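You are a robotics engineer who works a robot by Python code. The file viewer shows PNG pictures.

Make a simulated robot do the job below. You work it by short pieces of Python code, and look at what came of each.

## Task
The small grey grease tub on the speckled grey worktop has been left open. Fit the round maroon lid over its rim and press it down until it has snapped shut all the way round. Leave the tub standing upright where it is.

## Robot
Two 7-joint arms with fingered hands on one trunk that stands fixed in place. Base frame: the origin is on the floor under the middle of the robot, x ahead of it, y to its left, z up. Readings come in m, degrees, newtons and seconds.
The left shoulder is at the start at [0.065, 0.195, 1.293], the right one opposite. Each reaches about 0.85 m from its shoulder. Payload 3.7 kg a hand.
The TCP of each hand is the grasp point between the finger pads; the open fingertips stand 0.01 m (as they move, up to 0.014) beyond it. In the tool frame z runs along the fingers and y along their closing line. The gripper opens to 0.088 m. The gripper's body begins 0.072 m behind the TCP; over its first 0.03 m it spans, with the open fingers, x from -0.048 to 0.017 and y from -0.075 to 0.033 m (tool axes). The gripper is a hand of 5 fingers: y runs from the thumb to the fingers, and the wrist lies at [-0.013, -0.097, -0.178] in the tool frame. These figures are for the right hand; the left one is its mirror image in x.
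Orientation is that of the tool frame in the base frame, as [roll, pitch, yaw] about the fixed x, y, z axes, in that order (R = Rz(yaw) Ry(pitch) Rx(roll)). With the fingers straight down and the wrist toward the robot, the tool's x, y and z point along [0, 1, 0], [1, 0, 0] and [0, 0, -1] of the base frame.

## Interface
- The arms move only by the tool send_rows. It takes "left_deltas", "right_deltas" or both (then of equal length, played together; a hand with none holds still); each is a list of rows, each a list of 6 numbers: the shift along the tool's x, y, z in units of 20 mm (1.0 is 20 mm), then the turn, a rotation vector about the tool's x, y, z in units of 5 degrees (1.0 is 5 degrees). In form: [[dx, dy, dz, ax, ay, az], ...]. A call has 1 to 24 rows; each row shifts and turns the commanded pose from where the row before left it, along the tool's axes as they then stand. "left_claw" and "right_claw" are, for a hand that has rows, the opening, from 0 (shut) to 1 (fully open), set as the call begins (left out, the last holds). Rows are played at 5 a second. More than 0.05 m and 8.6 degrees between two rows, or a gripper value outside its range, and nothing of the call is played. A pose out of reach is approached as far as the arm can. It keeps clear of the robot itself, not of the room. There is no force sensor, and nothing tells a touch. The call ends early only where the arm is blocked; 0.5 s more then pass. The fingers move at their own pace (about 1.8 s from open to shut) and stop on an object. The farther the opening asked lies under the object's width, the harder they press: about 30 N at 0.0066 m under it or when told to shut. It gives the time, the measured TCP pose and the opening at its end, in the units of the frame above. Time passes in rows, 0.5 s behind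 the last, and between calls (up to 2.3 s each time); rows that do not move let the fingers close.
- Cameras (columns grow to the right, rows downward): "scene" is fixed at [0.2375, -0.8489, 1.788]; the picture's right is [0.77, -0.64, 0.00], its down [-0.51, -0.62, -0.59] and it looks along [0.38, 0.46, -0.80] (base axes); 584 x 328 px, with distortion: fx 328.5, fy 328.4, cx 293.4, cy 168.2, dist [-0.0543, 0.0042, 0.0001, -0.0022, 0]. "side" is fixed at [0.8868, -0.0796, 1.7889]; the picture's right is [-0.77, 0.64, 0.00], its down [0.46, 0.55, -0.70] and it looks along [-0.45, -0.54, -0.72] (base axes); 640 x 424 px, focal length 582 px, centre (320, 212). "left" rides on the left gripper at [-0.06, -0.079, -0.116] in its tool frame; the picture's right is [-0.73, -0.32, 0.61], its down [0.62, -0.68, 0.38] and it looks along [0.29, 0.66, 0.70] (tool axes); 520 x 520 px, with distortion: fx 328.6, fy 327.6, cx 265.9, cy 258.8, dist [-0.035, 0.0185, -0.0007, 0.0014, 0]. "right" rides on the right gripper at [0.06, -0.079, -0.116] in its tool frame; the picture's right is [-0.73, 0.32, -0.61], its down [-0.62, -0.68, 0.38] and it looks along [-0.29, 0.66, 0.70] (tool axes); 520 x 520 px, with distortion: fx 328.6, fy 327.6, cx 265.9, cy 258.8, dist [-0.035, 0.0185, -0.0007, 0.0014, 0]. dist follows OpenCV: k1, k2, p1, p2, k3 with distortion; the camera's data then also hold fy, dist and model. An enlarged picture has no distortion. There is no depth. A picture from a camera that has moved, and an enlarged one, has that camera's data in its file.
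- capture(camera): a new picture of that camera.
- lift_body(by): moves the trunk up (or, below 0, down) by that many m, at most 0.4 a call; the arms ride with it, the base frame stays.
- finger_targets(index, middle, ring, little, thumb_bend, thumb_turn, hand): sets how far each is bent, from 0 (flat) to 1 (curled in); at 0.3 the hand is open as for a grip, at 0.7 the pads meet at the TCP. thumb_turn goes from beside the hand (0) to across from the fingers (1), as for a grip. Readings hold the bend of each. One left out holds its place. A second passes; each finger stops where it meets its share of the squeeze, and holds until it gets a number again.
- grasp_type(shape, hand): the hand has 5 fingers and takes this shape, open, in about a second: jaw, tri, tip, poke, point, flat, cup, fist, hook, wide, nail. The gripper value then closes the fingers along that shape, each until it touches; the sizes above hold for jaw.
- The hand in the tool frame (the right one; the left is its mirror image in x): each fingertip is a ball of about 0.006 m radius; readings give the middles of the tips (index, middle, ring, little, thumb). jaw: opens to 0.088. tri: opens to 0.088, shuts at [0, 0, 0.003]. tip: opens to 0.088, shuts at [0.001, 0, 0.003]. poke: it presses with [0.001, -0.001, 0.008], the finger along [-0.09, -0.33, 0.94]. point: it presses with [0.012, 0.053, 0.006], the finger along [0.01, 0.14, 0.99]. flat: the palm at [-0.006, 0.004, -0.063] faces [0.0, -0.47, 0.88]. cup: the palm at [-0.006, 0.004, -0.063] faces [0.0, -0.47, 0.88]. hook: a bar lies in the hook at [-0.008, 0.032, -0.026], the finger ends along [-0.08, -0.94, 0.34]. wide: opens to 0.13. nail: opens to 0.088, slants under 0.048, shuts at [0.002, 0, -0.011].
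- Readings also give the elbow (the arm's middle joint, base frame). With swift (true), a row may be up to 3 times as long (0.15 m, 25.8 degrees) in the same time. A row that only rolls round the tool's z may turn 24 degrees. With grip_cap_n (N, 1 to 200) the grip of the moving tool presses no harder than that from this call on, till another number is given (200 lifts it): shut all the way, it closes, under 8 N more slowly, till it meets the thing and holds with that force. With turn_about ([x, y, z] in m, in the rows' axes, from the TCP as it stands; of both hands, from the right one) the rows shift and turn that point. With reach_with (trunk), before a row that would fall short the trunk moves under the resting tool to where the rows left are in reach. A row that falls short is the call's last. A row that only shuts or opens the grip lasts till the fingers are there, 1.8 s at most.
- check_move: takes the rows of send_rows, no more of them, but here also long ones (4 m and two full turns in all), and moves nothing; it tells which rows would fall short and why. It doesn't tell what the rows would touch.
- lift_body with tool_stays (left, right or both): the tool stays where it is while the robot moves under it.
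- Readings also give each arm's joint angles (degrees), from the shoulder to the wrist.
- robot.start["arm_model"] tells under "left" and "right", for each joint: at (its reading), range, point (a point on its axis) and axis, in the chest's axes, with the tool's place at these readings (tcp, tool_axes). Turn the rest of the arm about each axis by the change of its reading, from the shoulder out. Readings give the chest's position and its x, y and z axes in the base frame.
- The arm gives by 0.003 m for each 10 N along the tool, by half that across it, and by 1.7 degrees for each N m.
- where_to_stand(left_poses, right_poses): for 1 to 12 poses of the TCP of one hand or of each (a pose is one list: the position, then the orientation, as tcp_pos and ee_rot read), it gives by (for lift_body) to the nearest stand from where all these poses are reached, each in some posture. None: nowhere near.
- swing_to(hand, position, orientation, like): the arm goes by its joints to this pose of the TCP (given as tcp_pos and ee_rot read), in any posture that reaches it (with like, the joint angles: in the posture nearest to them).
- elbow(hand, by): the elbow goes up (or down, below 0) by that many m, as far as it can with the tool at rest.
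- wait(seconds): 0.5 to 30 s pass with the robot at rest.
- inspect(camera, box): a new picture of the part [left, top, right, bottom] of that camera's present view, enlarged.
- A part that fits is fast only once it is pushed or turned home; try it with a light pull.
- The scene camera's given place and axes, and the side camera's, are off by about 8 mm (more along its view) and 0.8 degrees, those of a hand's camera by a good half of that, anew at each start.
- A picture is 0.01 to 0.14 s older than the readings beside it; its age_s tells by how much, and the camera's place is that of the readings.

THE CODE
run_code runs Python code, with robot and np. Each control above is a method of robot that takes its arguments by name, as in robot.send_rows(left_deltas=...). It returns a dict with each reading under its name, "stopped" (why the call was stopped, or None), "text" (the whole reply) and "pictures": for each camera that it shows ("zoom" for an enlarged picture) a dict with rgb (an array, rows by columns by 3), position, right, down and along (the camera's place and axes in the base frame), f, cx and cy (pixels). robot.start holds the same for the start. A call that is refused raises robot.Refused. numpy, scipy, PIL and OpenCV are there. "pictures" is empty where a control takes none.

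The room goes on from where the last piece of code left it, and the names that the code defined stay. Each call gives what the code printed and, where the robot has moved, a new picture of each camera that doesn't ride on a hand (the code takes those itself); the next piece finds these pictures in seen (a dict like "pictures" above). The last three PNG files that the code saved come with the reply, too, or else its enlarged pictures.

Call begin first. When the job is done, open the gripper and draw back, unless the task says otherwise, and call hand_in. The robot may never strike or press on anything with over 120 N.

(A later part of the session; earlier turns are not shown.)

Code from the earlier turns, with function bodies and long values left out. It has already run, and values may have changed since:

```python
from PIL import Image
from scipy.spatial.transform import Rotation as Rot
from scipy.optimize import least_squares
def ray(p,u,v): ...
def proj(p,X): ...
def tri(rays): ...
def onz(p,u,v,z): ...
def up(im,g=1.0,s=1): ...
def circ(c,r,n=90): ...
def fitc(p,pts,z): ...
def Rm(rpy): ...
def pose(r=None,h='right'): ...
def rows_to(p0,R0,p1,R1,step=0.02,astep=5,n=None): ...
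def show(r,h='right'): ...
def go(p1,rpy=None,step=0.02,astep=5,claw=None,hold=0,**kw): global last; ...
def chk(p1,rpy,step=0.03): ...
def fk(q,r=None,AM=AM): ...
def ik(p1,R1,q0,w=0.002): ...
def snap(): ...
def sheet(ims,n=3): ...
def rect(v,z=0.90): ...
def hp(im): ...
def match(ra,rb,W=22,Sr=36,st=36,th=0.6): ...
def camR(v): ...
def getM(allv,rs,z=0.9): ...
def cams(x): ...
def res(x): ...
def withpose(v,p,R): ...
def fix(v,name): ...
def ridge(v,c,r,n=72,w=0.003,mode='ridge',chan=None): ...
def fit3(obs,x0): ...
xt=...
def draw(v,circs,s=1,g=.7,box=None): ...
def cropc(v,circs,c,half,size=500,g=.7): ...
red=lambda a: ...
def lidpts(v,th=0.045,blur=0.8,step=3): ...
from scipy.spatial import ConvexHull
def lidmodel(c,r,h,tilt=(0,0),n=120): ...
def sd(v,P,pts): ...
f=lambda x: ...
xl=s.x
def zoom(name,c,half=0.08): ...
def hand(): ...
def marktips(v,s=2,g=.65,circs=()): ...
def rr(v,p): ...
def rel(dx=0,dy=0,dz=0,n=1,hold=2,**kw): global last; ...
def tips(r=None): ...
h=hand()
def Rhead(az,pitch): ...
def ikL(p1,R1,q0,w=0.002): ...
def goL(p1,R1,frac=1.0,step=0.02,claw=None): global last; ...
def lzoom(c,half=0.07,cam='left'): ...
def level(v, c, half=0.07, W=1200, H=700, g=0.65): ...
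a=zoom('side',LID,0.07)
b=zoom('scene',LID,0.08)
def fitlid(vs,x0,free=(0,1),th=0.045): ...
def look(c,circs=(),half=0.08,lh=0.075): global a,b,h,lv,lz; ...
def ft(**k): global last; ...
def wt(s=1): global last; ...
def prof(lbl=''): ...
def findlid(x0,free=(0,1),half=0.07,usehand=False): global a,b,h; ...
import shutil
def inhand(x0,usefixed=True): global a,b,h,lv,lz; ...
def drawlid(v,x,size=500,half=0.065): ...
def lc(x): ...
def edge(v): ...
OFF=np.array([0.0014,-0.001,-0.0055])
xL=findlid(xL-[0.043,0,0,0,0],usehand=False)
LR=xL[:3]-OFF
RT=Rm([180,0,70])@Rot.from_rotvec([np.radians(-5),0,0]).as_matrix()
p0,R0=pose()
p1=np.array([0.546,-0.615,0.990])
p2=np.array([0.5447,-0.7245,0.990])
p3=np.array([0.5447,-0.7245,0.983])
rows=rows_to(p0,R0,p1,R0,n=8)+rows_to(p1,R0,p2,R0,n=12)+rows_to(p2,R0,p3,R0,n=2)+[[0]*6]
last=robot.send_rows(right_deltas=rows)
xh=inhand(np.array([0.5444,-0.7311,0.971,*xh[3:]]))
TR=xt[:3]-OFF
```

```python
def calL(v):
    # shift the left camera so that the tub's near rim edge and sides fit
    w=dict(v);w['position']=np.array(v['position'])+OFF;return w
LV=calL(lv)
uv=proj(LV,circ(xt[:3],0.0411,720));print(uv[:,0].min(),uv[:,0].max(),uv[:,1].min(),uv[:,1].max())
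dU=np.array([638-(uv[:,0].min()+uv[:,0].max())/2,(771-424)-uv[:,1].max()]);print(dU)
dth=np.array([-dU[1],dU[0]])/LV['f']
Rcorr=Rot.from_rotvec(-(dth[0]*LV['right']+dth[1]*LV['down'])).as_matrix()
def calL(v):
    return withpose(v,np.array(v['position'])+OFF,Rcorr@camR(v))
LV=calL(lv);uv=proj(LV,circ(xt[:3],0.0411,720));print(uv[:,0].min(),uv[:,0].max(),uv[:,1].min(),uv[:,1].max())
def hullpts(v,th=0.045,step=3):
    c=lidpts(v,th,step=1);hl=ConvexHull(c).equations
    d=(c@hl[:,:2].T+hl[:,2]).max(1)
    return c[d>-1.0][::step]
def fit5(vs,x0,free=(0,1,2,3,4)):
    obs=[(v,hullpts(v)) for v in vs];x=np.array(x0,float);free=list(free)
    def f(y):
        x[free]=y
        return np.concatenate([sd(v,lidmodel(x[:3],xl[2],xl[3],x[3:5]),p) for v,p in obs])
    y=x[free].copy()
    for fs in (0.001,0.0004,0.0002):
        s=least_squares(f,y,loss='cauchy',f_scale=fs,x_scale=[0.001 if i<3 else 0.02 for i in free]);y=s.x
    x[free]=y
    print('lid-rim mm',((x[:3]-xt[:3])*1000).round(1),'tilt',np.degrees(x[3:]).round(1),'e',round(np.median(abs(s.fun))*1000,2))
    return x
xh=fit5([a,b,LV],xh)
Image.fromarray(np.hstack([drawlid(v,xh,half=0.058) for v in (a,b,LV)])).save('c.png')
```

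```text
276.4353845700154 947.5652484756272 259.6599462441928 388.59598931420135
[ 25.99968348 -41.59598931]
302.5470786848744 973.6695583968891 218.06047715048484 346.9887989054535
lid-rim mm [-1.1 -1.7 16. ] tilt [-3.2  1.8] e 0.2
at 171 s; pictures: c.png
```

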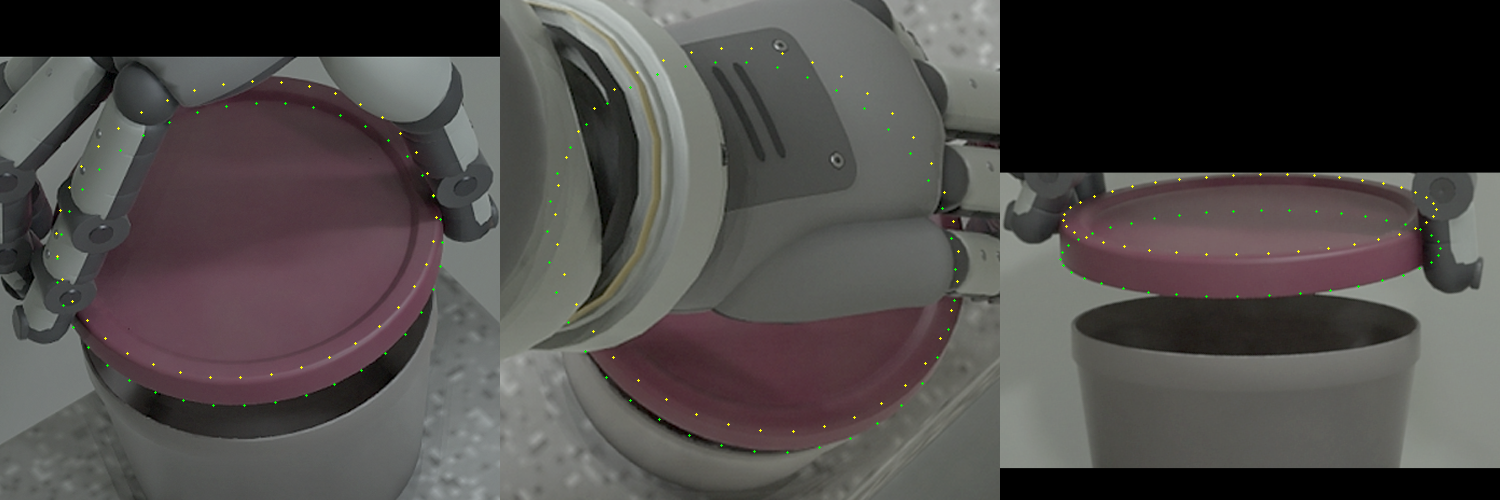

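```python
def correct(xh,dz,gain=1.0,n=4,tg=1.0):
    global last
    p0,R0=pose();c=xh[:3]-OFF
    dR=Rot.from_rotvec([-xh[3]*tg,-xh[4]*tg,0]).as_matrix()
    d=np.array([(xt[0]-xh[0])*gain,(xt[1]-xh[1])*gain,dz])
    p1=c+dR@(p0-c)+d
    last=robot.send_rows(right_deltas=rows_to(p0,R0,p1,dR@R0,n=n)+[[0]*6]*1);show(last)
def meas(x0):
    global LV
    look(TR+[0,0,0.004],lh=0.07);LV=calL(lv)
    x=fit5([a,b,LV],x0)
    Image.fromarray(np.hstack([drawlid(v,x,half=0.058) for v in (a,b,LV)])).save('c.png')
    return x
correct(xh,-0.009)
xh=meas(np.array([xt[0],xt[1],xh[2]-0.009,0,0]))
```

```text
t 171.8 stop None pos [0.5462, -0.7252, 0.9741] rot [174.4, -3.3, 70.1] w 0.0796 q [0.5, 78.0, 61.8, 70.1, 82.0, -70.4, -11.5] el [0.2033, -0.5271, 1.0386] chest [0.2002, -0.0002, 1.0947]
lid-rim mm [0.7 0.  5.8] tilt [-0.4  0.2] e 0.18
at 172 s; pictures: scene, side, a.png, b.png, c.png
```

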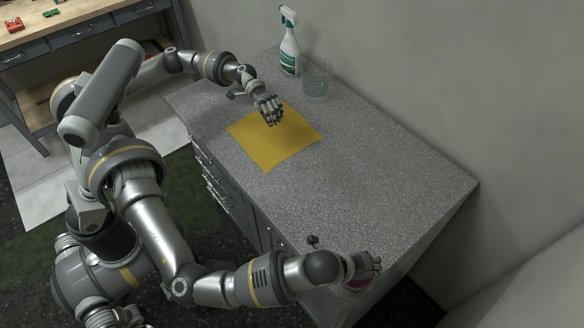

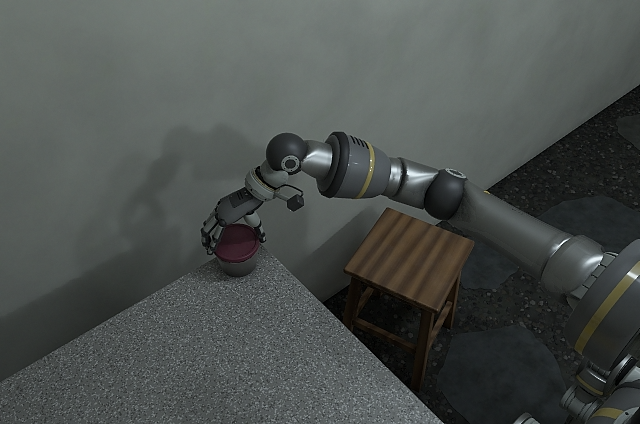

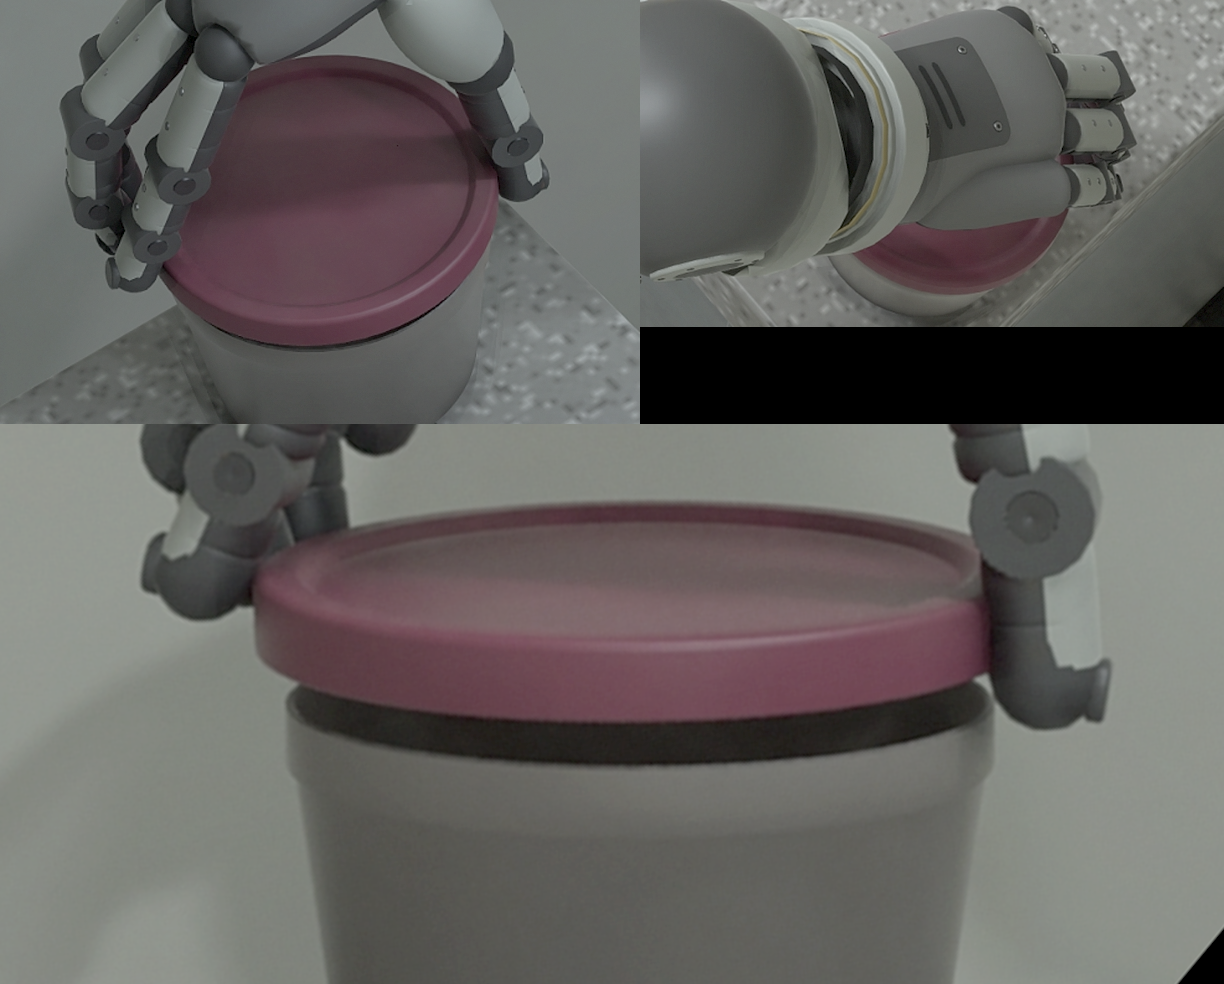

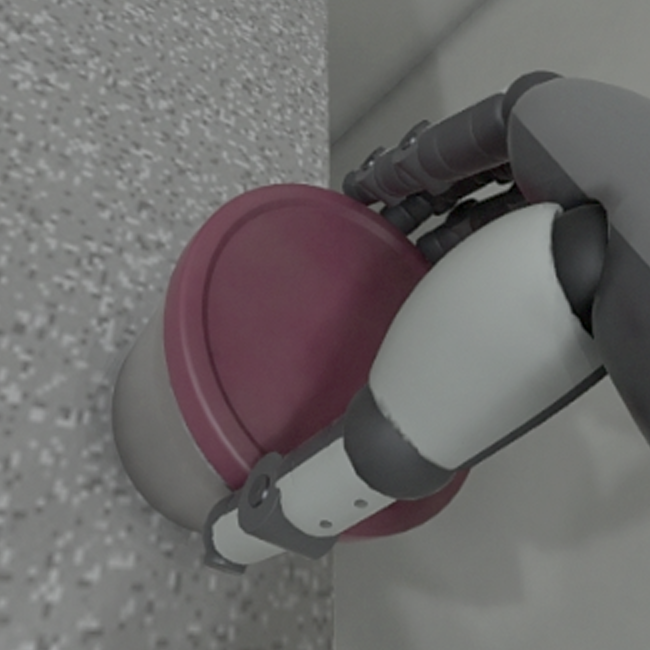

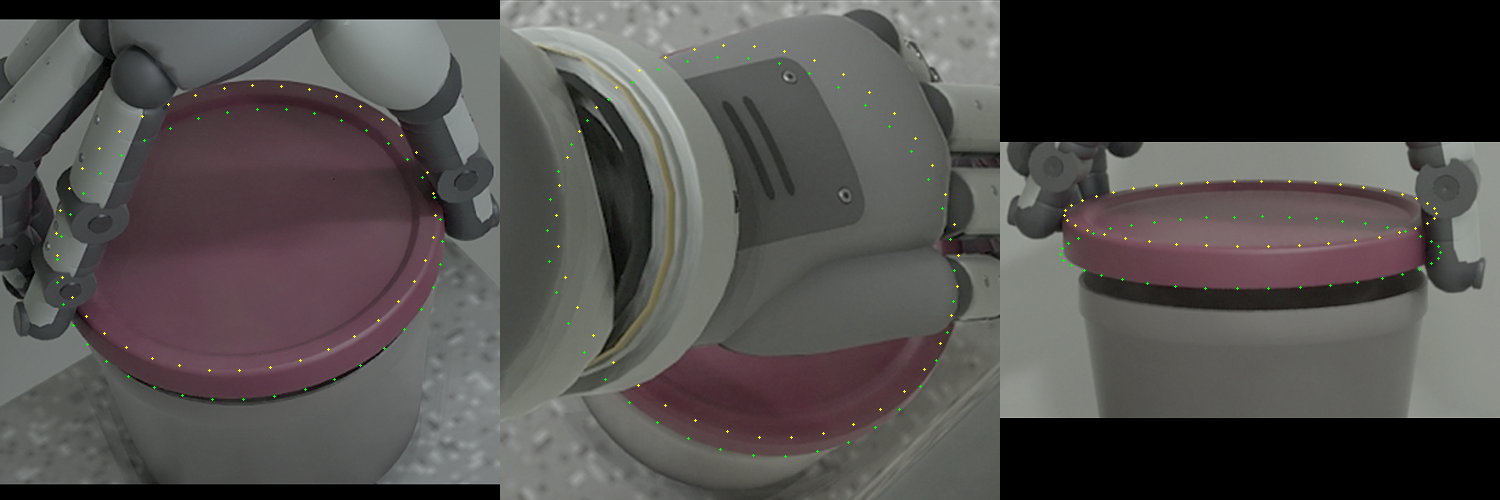

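```python
rel(dx=-0.0005,dz=-0.0065,n=4,hold=1)
xh=meas(np.array([xt[0],xt[1],xt[2],0,0]))
```

```text
172.9 None [0.5468, -0.7246, 0.9688] [174.4, -3.3, 70.1] 0.0796 [0.31, 0.32, 0.34, 0.4, 0.36, 0.97] [0.0034, 0.003, 0.0001, -0.0128, 0.0015]
lid-rim mm [-0.3 -0.4  0.2] tilt [-0.6  0.5] e 0.11
at 173 s; pictures: scene, side, a.png, b.png, c.png
```

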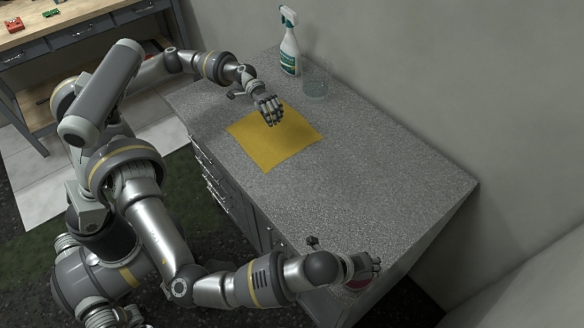

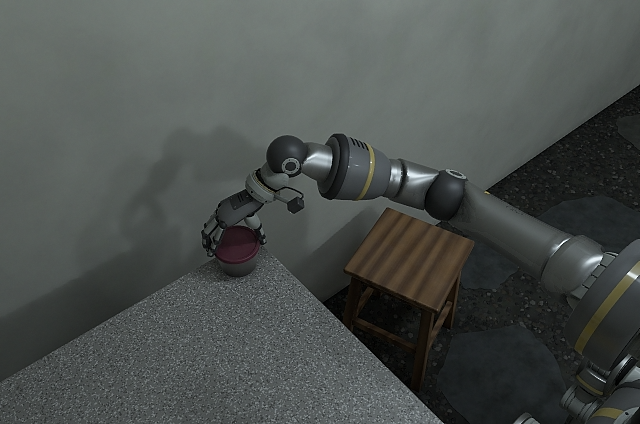

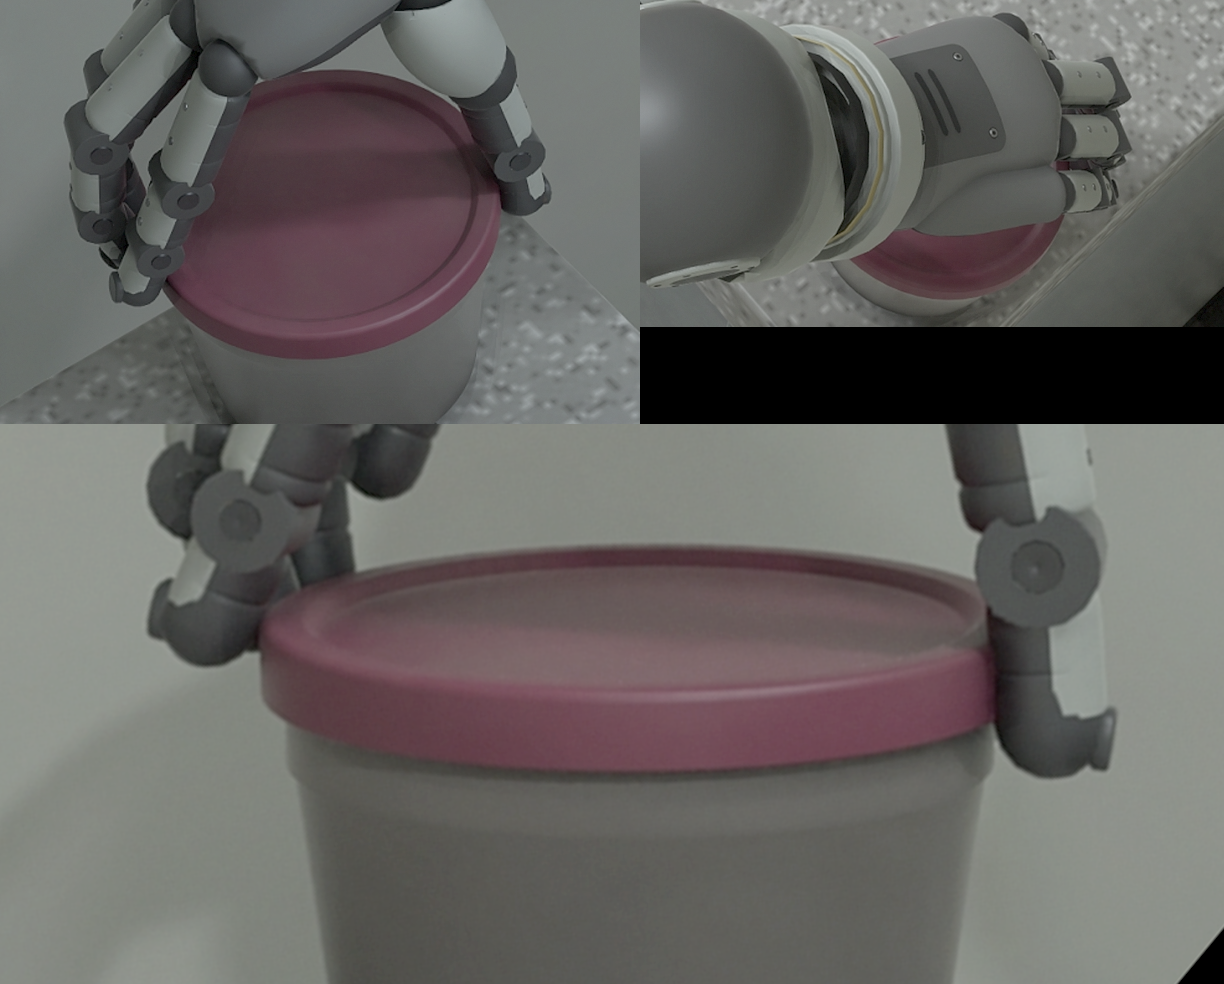

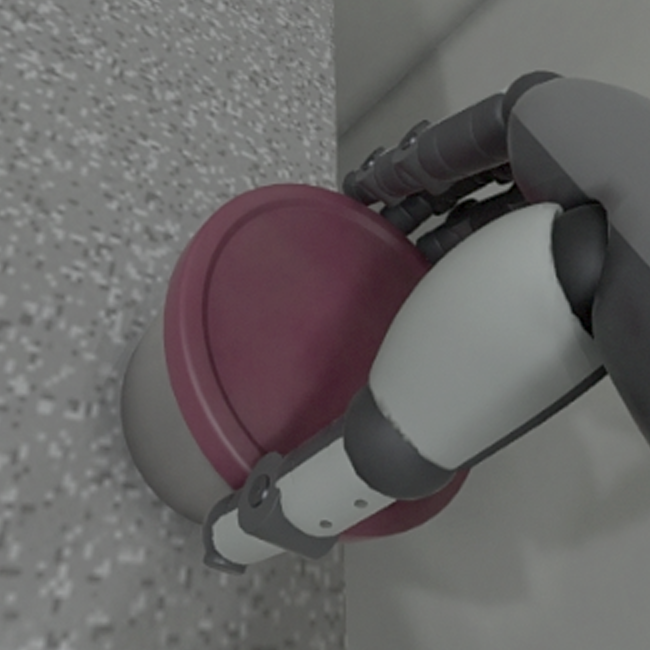

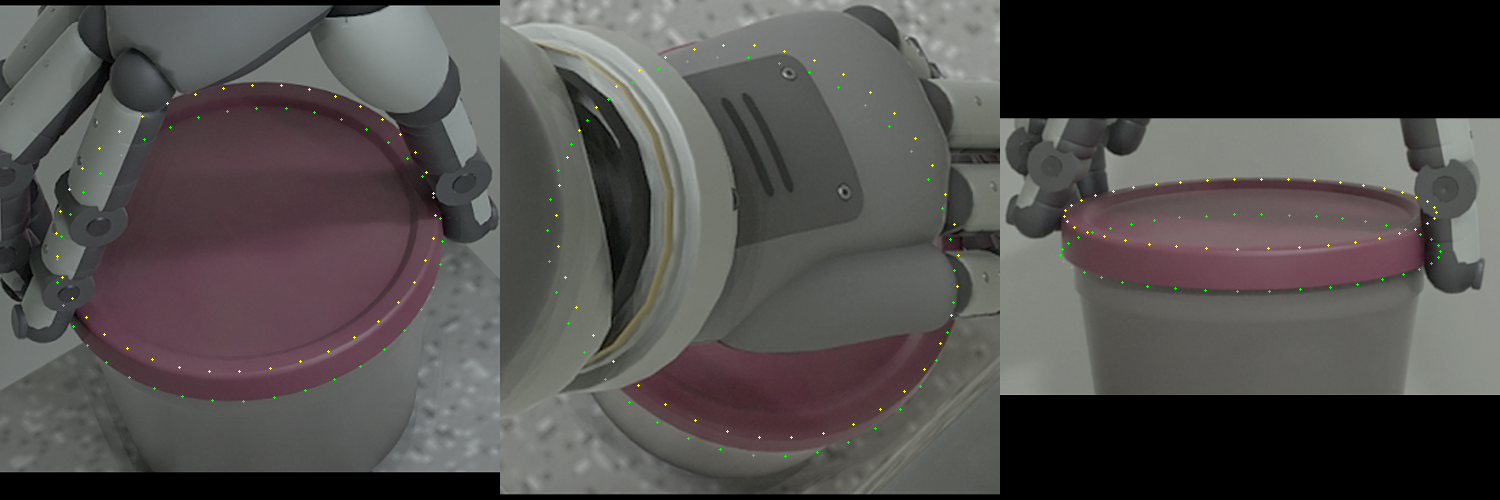

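```python
rel(dz=-0.0035,n=3,hold=2)
xh=meas(xh-[0,0,0.003,0,0])
```

```text
174.0 None [0.5447, -0.7257, 0.9646] [174.5, -3.4, 70.0] 0.0792 [0.31, 0.32, 0.34, 0.4, 0.35, 0.97] [0.0034, 0.003, 0.0001, -0.0128, 0.0008]
lid-rim mm [-1.4 -0.6 -3.3] tilt [-0.3  0.2] e 0.1
at 174 s; pictures: scene, side, a.png, b.png, c.png
```

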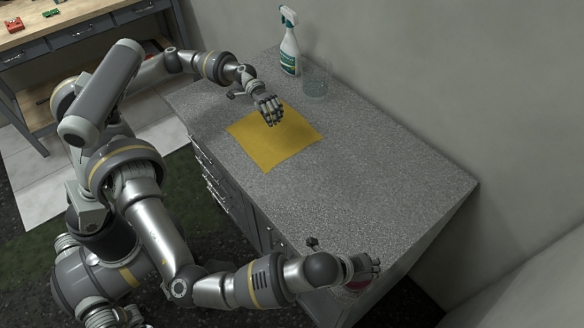

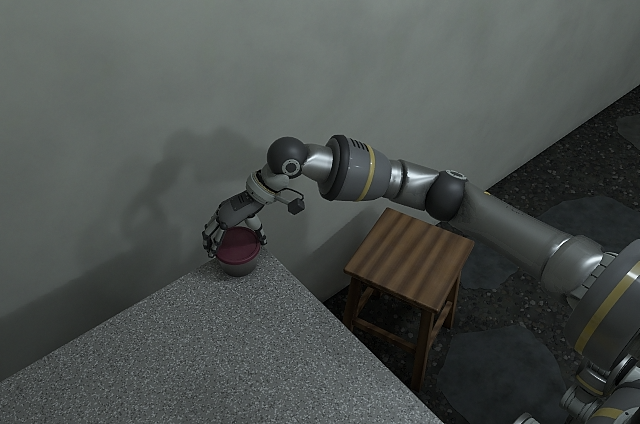

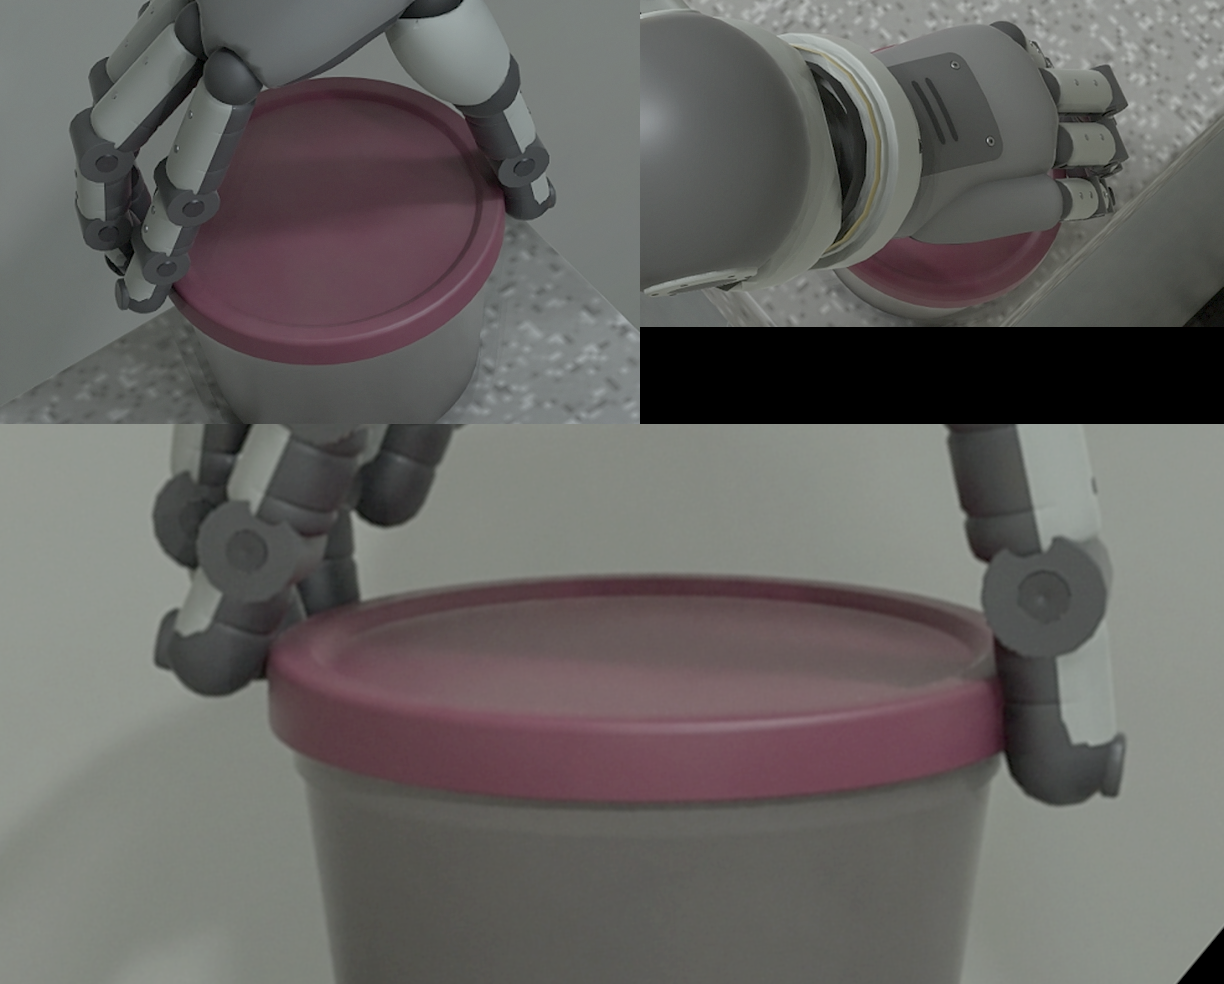

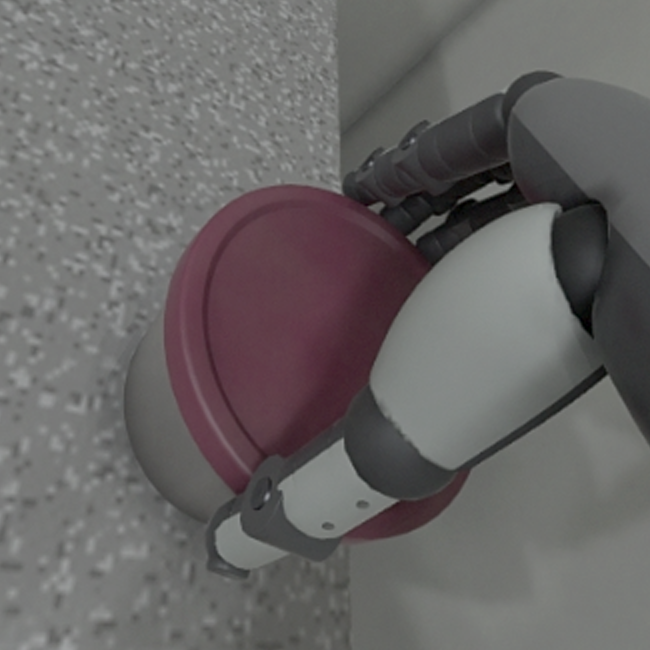

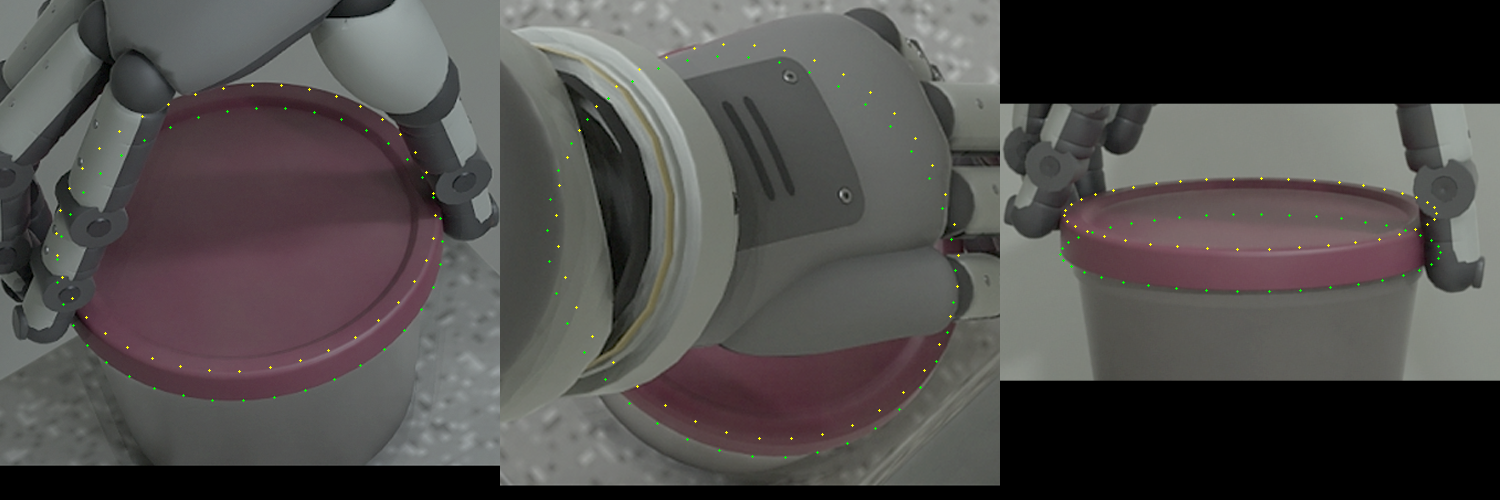

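```python
rel(dz=-0.001,hold=1)
rel(hold=4,right_claw=0.84,grip_cap_n=200)
print(last['right_fingertips'])
if last['right_grip_width']>0.1:
    rel(dz=0.06,n=8,hold=1)
xh=meas(xh)
x_rest=xh.copy();lv_rest=lv
```

```text
174.7 None [0.5464, -0.7252, 0.9647] [174.5, -3.4, 70.0] 0.0852 [0.31, 0.32, 0.35, 0.4, 0.27, 0.97] [0.0034, 0.003, -0.0003, -0.0128, 0.0014]
176.9 None [0.5465, -0.7252, 0.9648] [174.5, -3.4, 70.0] 0.1048 [0.21, 0.23, 0.21, 0.13, 0.0, 1.0] [-0.0025, -0.0036, -0.0062, -0.0236, -0.0045]
[[0.0049, 0.0588, -0.0025], [-0.0099, 0.0603, -0.0036], [-0.0233, 0.0608, -0.0062], [-0.0371, 0.0585, -0.0236], [0.0006, -0.0598, -0.0045]]
179.1 None [0.5441, -0.7242, 1.0236] [174.5, -3.4, 70.0] 0.1048 [0.21, 0.23, 0.21, 0.13, 0.0, 1.0] [-0.0025, -0.0036, -0.0062, -0.0236, -0.0045]
lid-rim mm [-1.2 -0.7 -6.4] tilt [ 0.6 -0. ] e 0.12
at 179 s; pictures: scene, side, a.png, b.png, c.png
```

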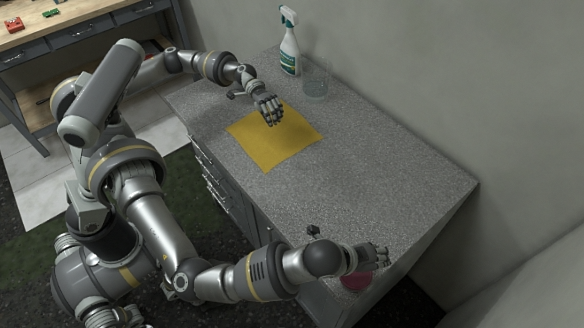

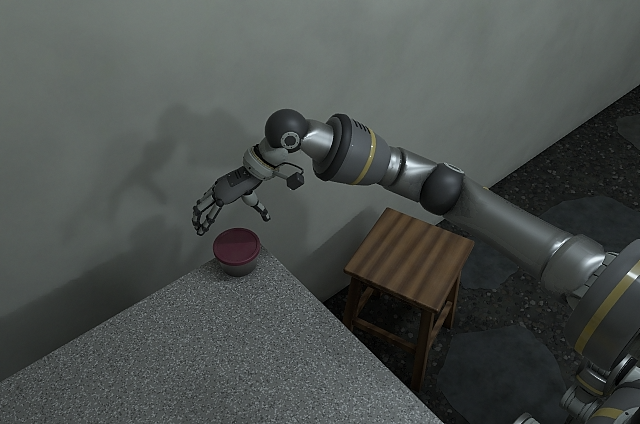

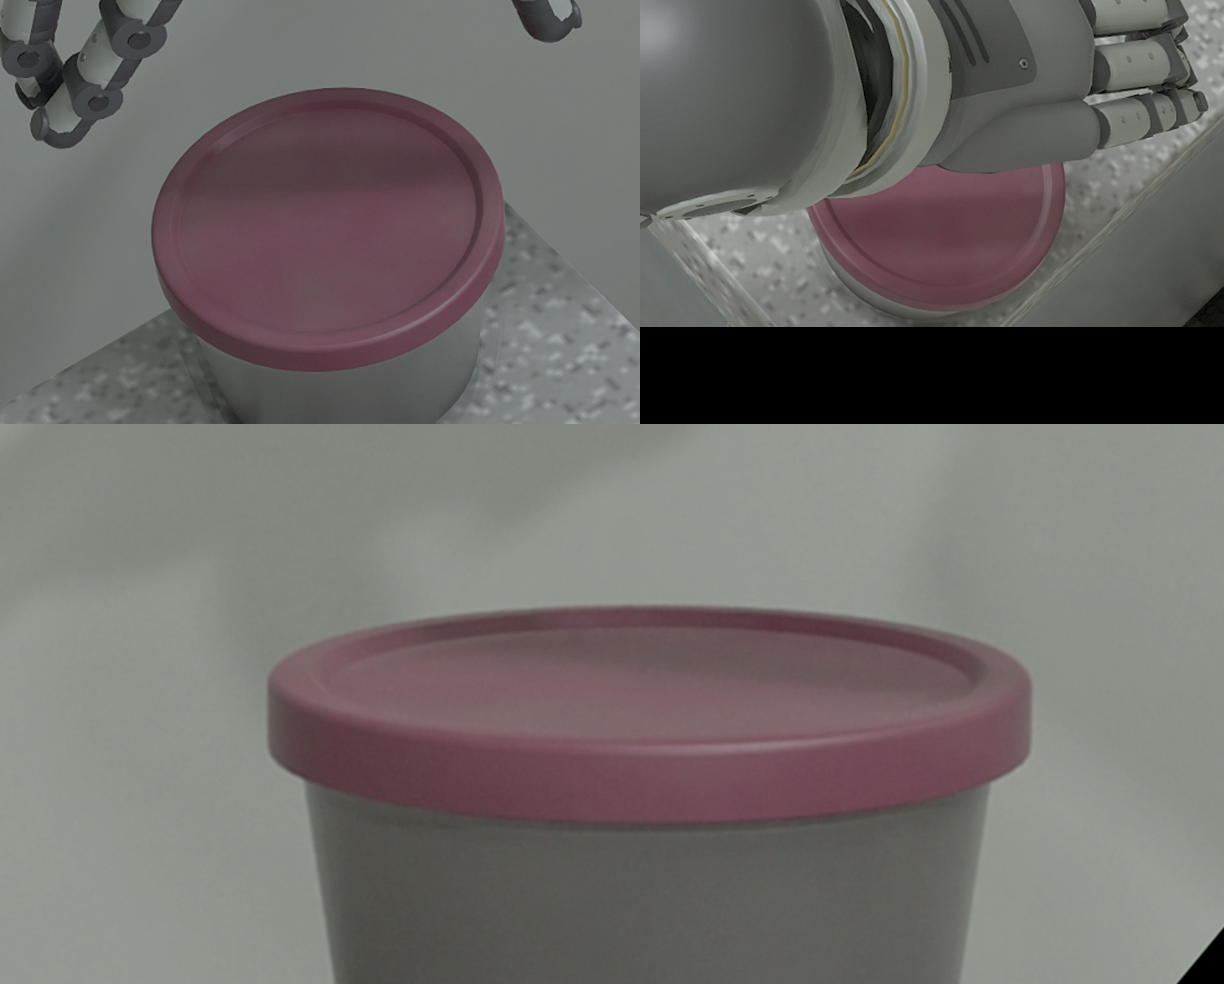

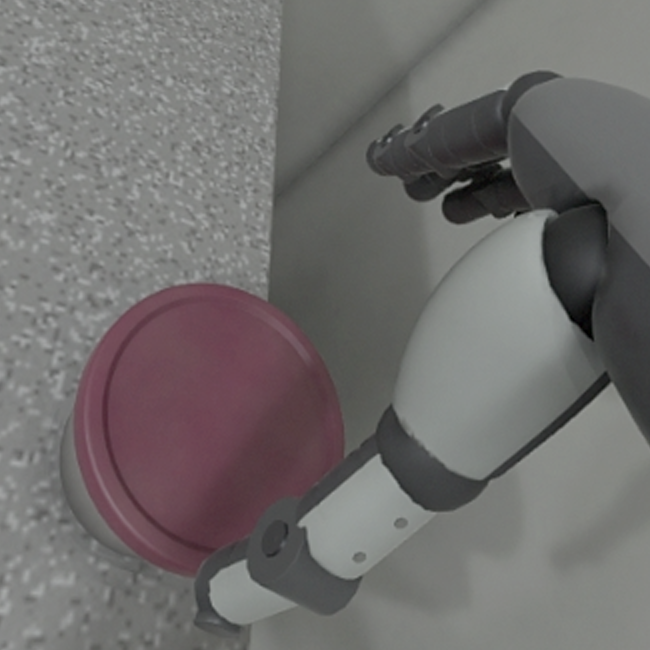

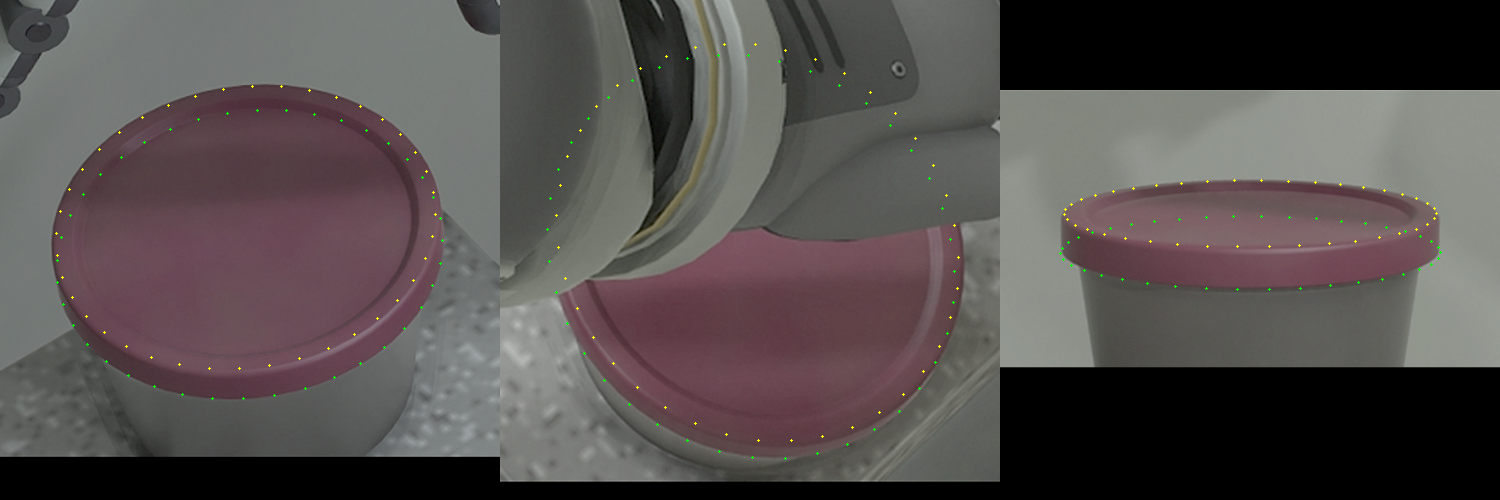

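```python
LC=xh[:3]-OFF;ZTOP=LC[2]+0.0087;print(LC,ZTOP)
go([LC[0],LC[1],1.02],[180,0,70],step=0.01,astep=2)
last=robot.grasp_type(shape='fist',hand='right');wt(1)
print(last['right_fingertips'],last['right_grip_width']);show(last)
look(LC+[0,0,0.055],half=0.11,lh=0.13)
```

```text
[ 0.54185944 -0.73078219  0.95458362] 0.9632836244891498
t 180.3 stop None pos [0.5439, -0.732, 1.0196] rot [179.8, 0.1, 70.0] w 0.1048 q [1.8, 85.7, 63.1, 63.4, 80.3, -78.7, -12.8] el [0.231, -0.5305, 1.0754] chest [0.2001, -0.0002, 1.0947]
wait [1.0, 1.0, 1.0, 1.0, 0.86, 0.85] mid [-0.0079, -0.006, -0.0479] th [0.017, 0.0146, -0.0162]
[[0.0047, -0.0039, -0.0485], [-0.0079, -0.006, -0.0479], [-0.0204, -0.0082, -0.054], [-0.0312, -0.0083, -0.0558], [0.017, 0.0146, -0.0162]] 0.0808
t 182.9 stop None pos [0.5439, -0.7319, 1.02] rot [179.7, 0.1, 70.0] w 0.0808 q [1.8, 85.7, 63.2, 63.5, 80.2, -78.7, -12.8] el [0.231, -0.5305, 1.0754] chest [0.2001, -0.0002, 1.0947]
at 183 s; pictures: scene, side, a.png, b.png
```

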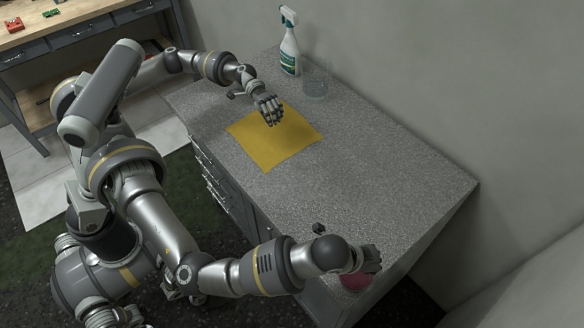

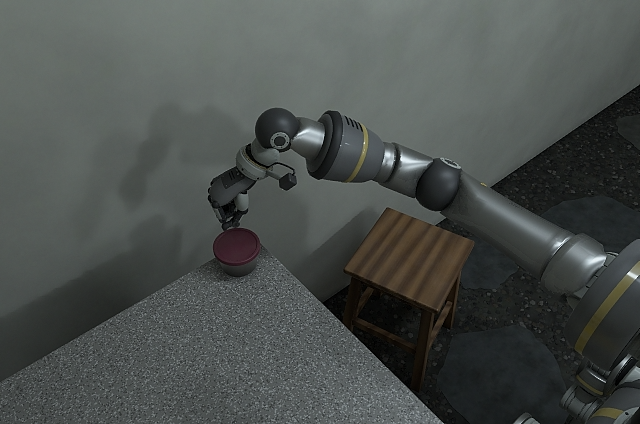

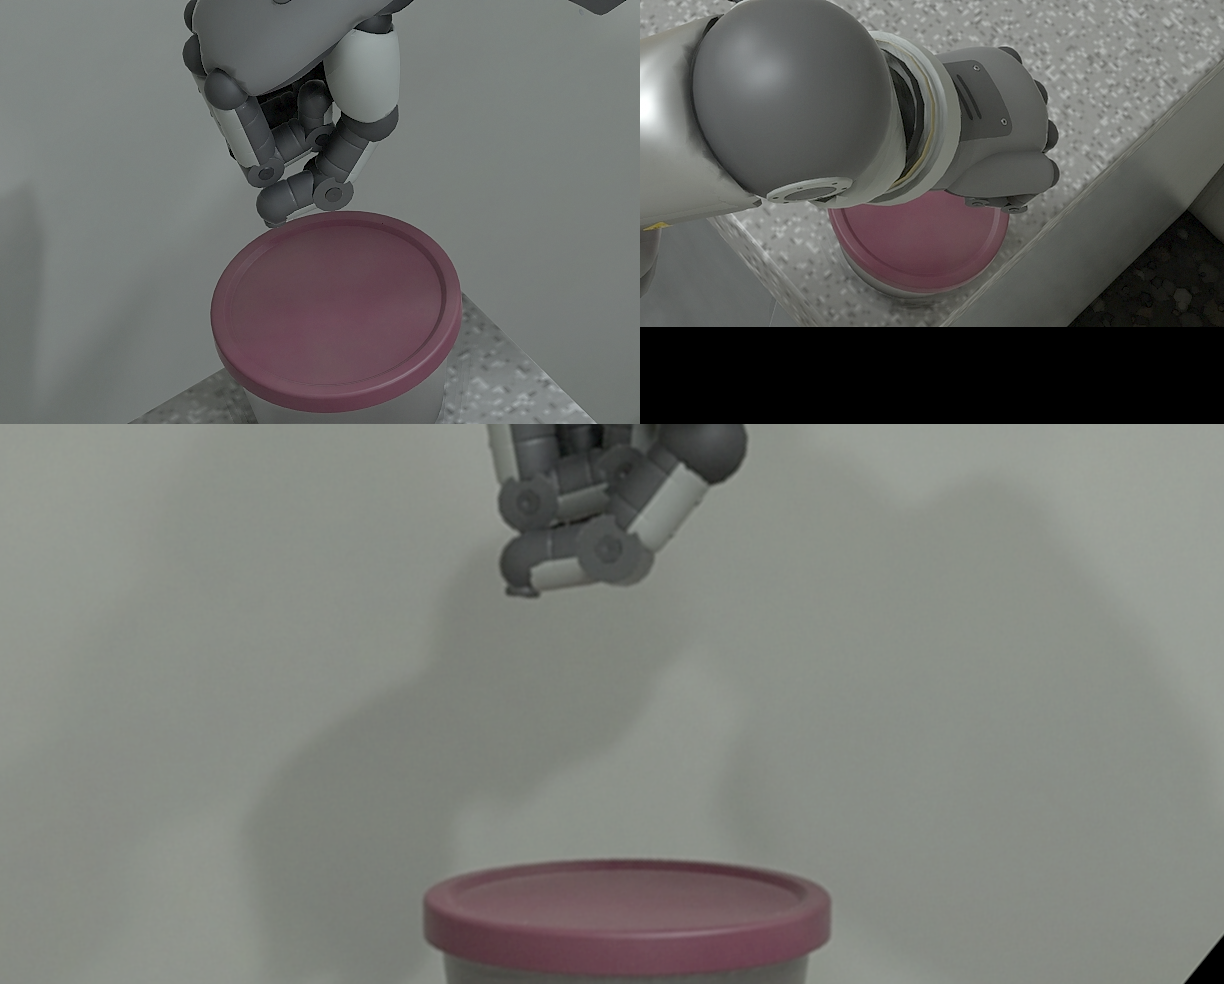

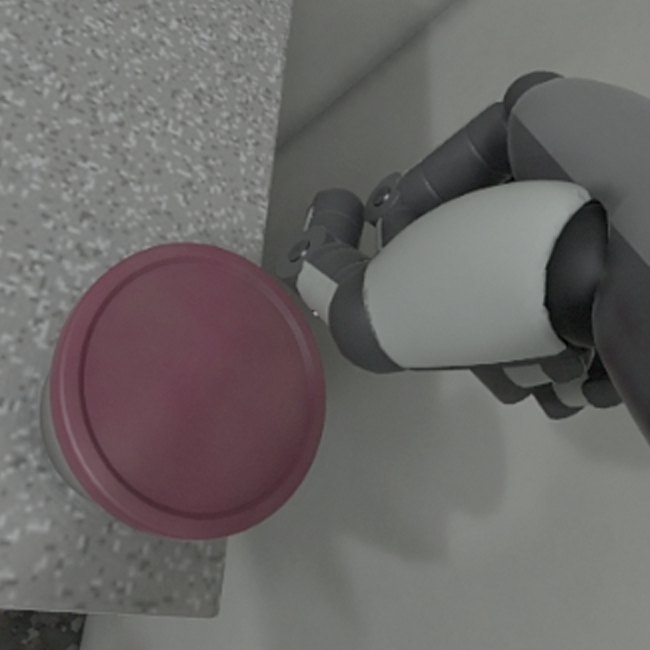

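```python
R70=Rm([180,0,70])
Gp=LC-R70@np.array([0.006,0.011,0])
go([Gp[0],Gp[1],0.975],R70,step=0.008)
go([Gp[0],Gp[1],0.960],R70,step=0.005,hold=1)
zc=pose()[0][2]
def press(dz,n=1,hold=2):
    global zc
    rel(dz=-dz,n=n,hold=hold);zc-=dz
    F=(pose()[0][2]-zc)/0.0003;print('   cmd z %.4f  F~%.0f N'%(zc,F),last['right_fingertips'][4]);return F
for k in range(5):
    F=press(0.003)
    if F>22 or last['stopped']:break
xh=meas(xh)
```

```text
t 184.4 stop None pos [0.5289, -0.7317, 0.9767] rot [-179.7, 0.0, 69.8] w 0.0808 q [1.6, 79.8, 61.8, 67.9, 78.5, -76.6, -13.0] el [0.2112, -0.5287, 1.0496] chest [0.2001, -0.0003, 1.0947]
t 185.8 stop None pos [0.5283, -0.7335, 0.9583] rot [179.8, 0.1, 70.4] w 0.0808 q [-1.5, 78.4, 62.0, 68.7, 79.8, -73.4, -13.8] el [0.2052, -0.5247, 1.0428] chest [0.2, -0.0003, 1.0948]
186.5 None [0.529, -0.732, 0.9567] [179.8, 0.1, 70.4] 0.0808 [1.0, 1.0, 1.0, 1.0, 0.86, 0.85] [-0.0485, -0.0479, -0.054, -0.0558, -0.0162]
   cmd z 0.9553  F~5 N [0.017, 0.0146, -0.0162]
187.4 None [0.5289, -0.7324, 0.956] [179.7, 0.1, 70.6] 0.0808 [1.0, 1.0, 1.0, 1.0, 0.87, 0.85] [-0.0485, -0.0479, -0.054, -0.0558, -0.0169]
   cmd z 0.9523  F~12 N [0.0164, 0.0159, -0.0169]
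188.5 None [0.5295, -0.7318, 0.9541] [179.5, -0.3, 70.1] 0.0808 [1.0, 1.0, 1.0, 1.0, 0.88, 0.85] [-0.0485, -0.0479, -0.054, -0.0558, -0.0178]
   cmd z 0.9493  F~16 N [0.016, 0.0164, -0.0178]
189.6 None [0.5307, -0.7325, 0.9546] [179.2, -0.3, 70.1] 0.0808 [1.0, 1.0, 1.0, 1.0, 0.86, 0.85] [-0.0485, -0.0479, -0.054, -0.0558, -0.0178]
   cmd z 0.9463  F~28 N [0.016, 0.0164, -0.0178]
lid-rim mm [ 1.8 -1.5 -6. ] tilt [0.8 0.1] e 0.14
at 190 s; pictures: scene, side, a.png, b.png, c.png
```

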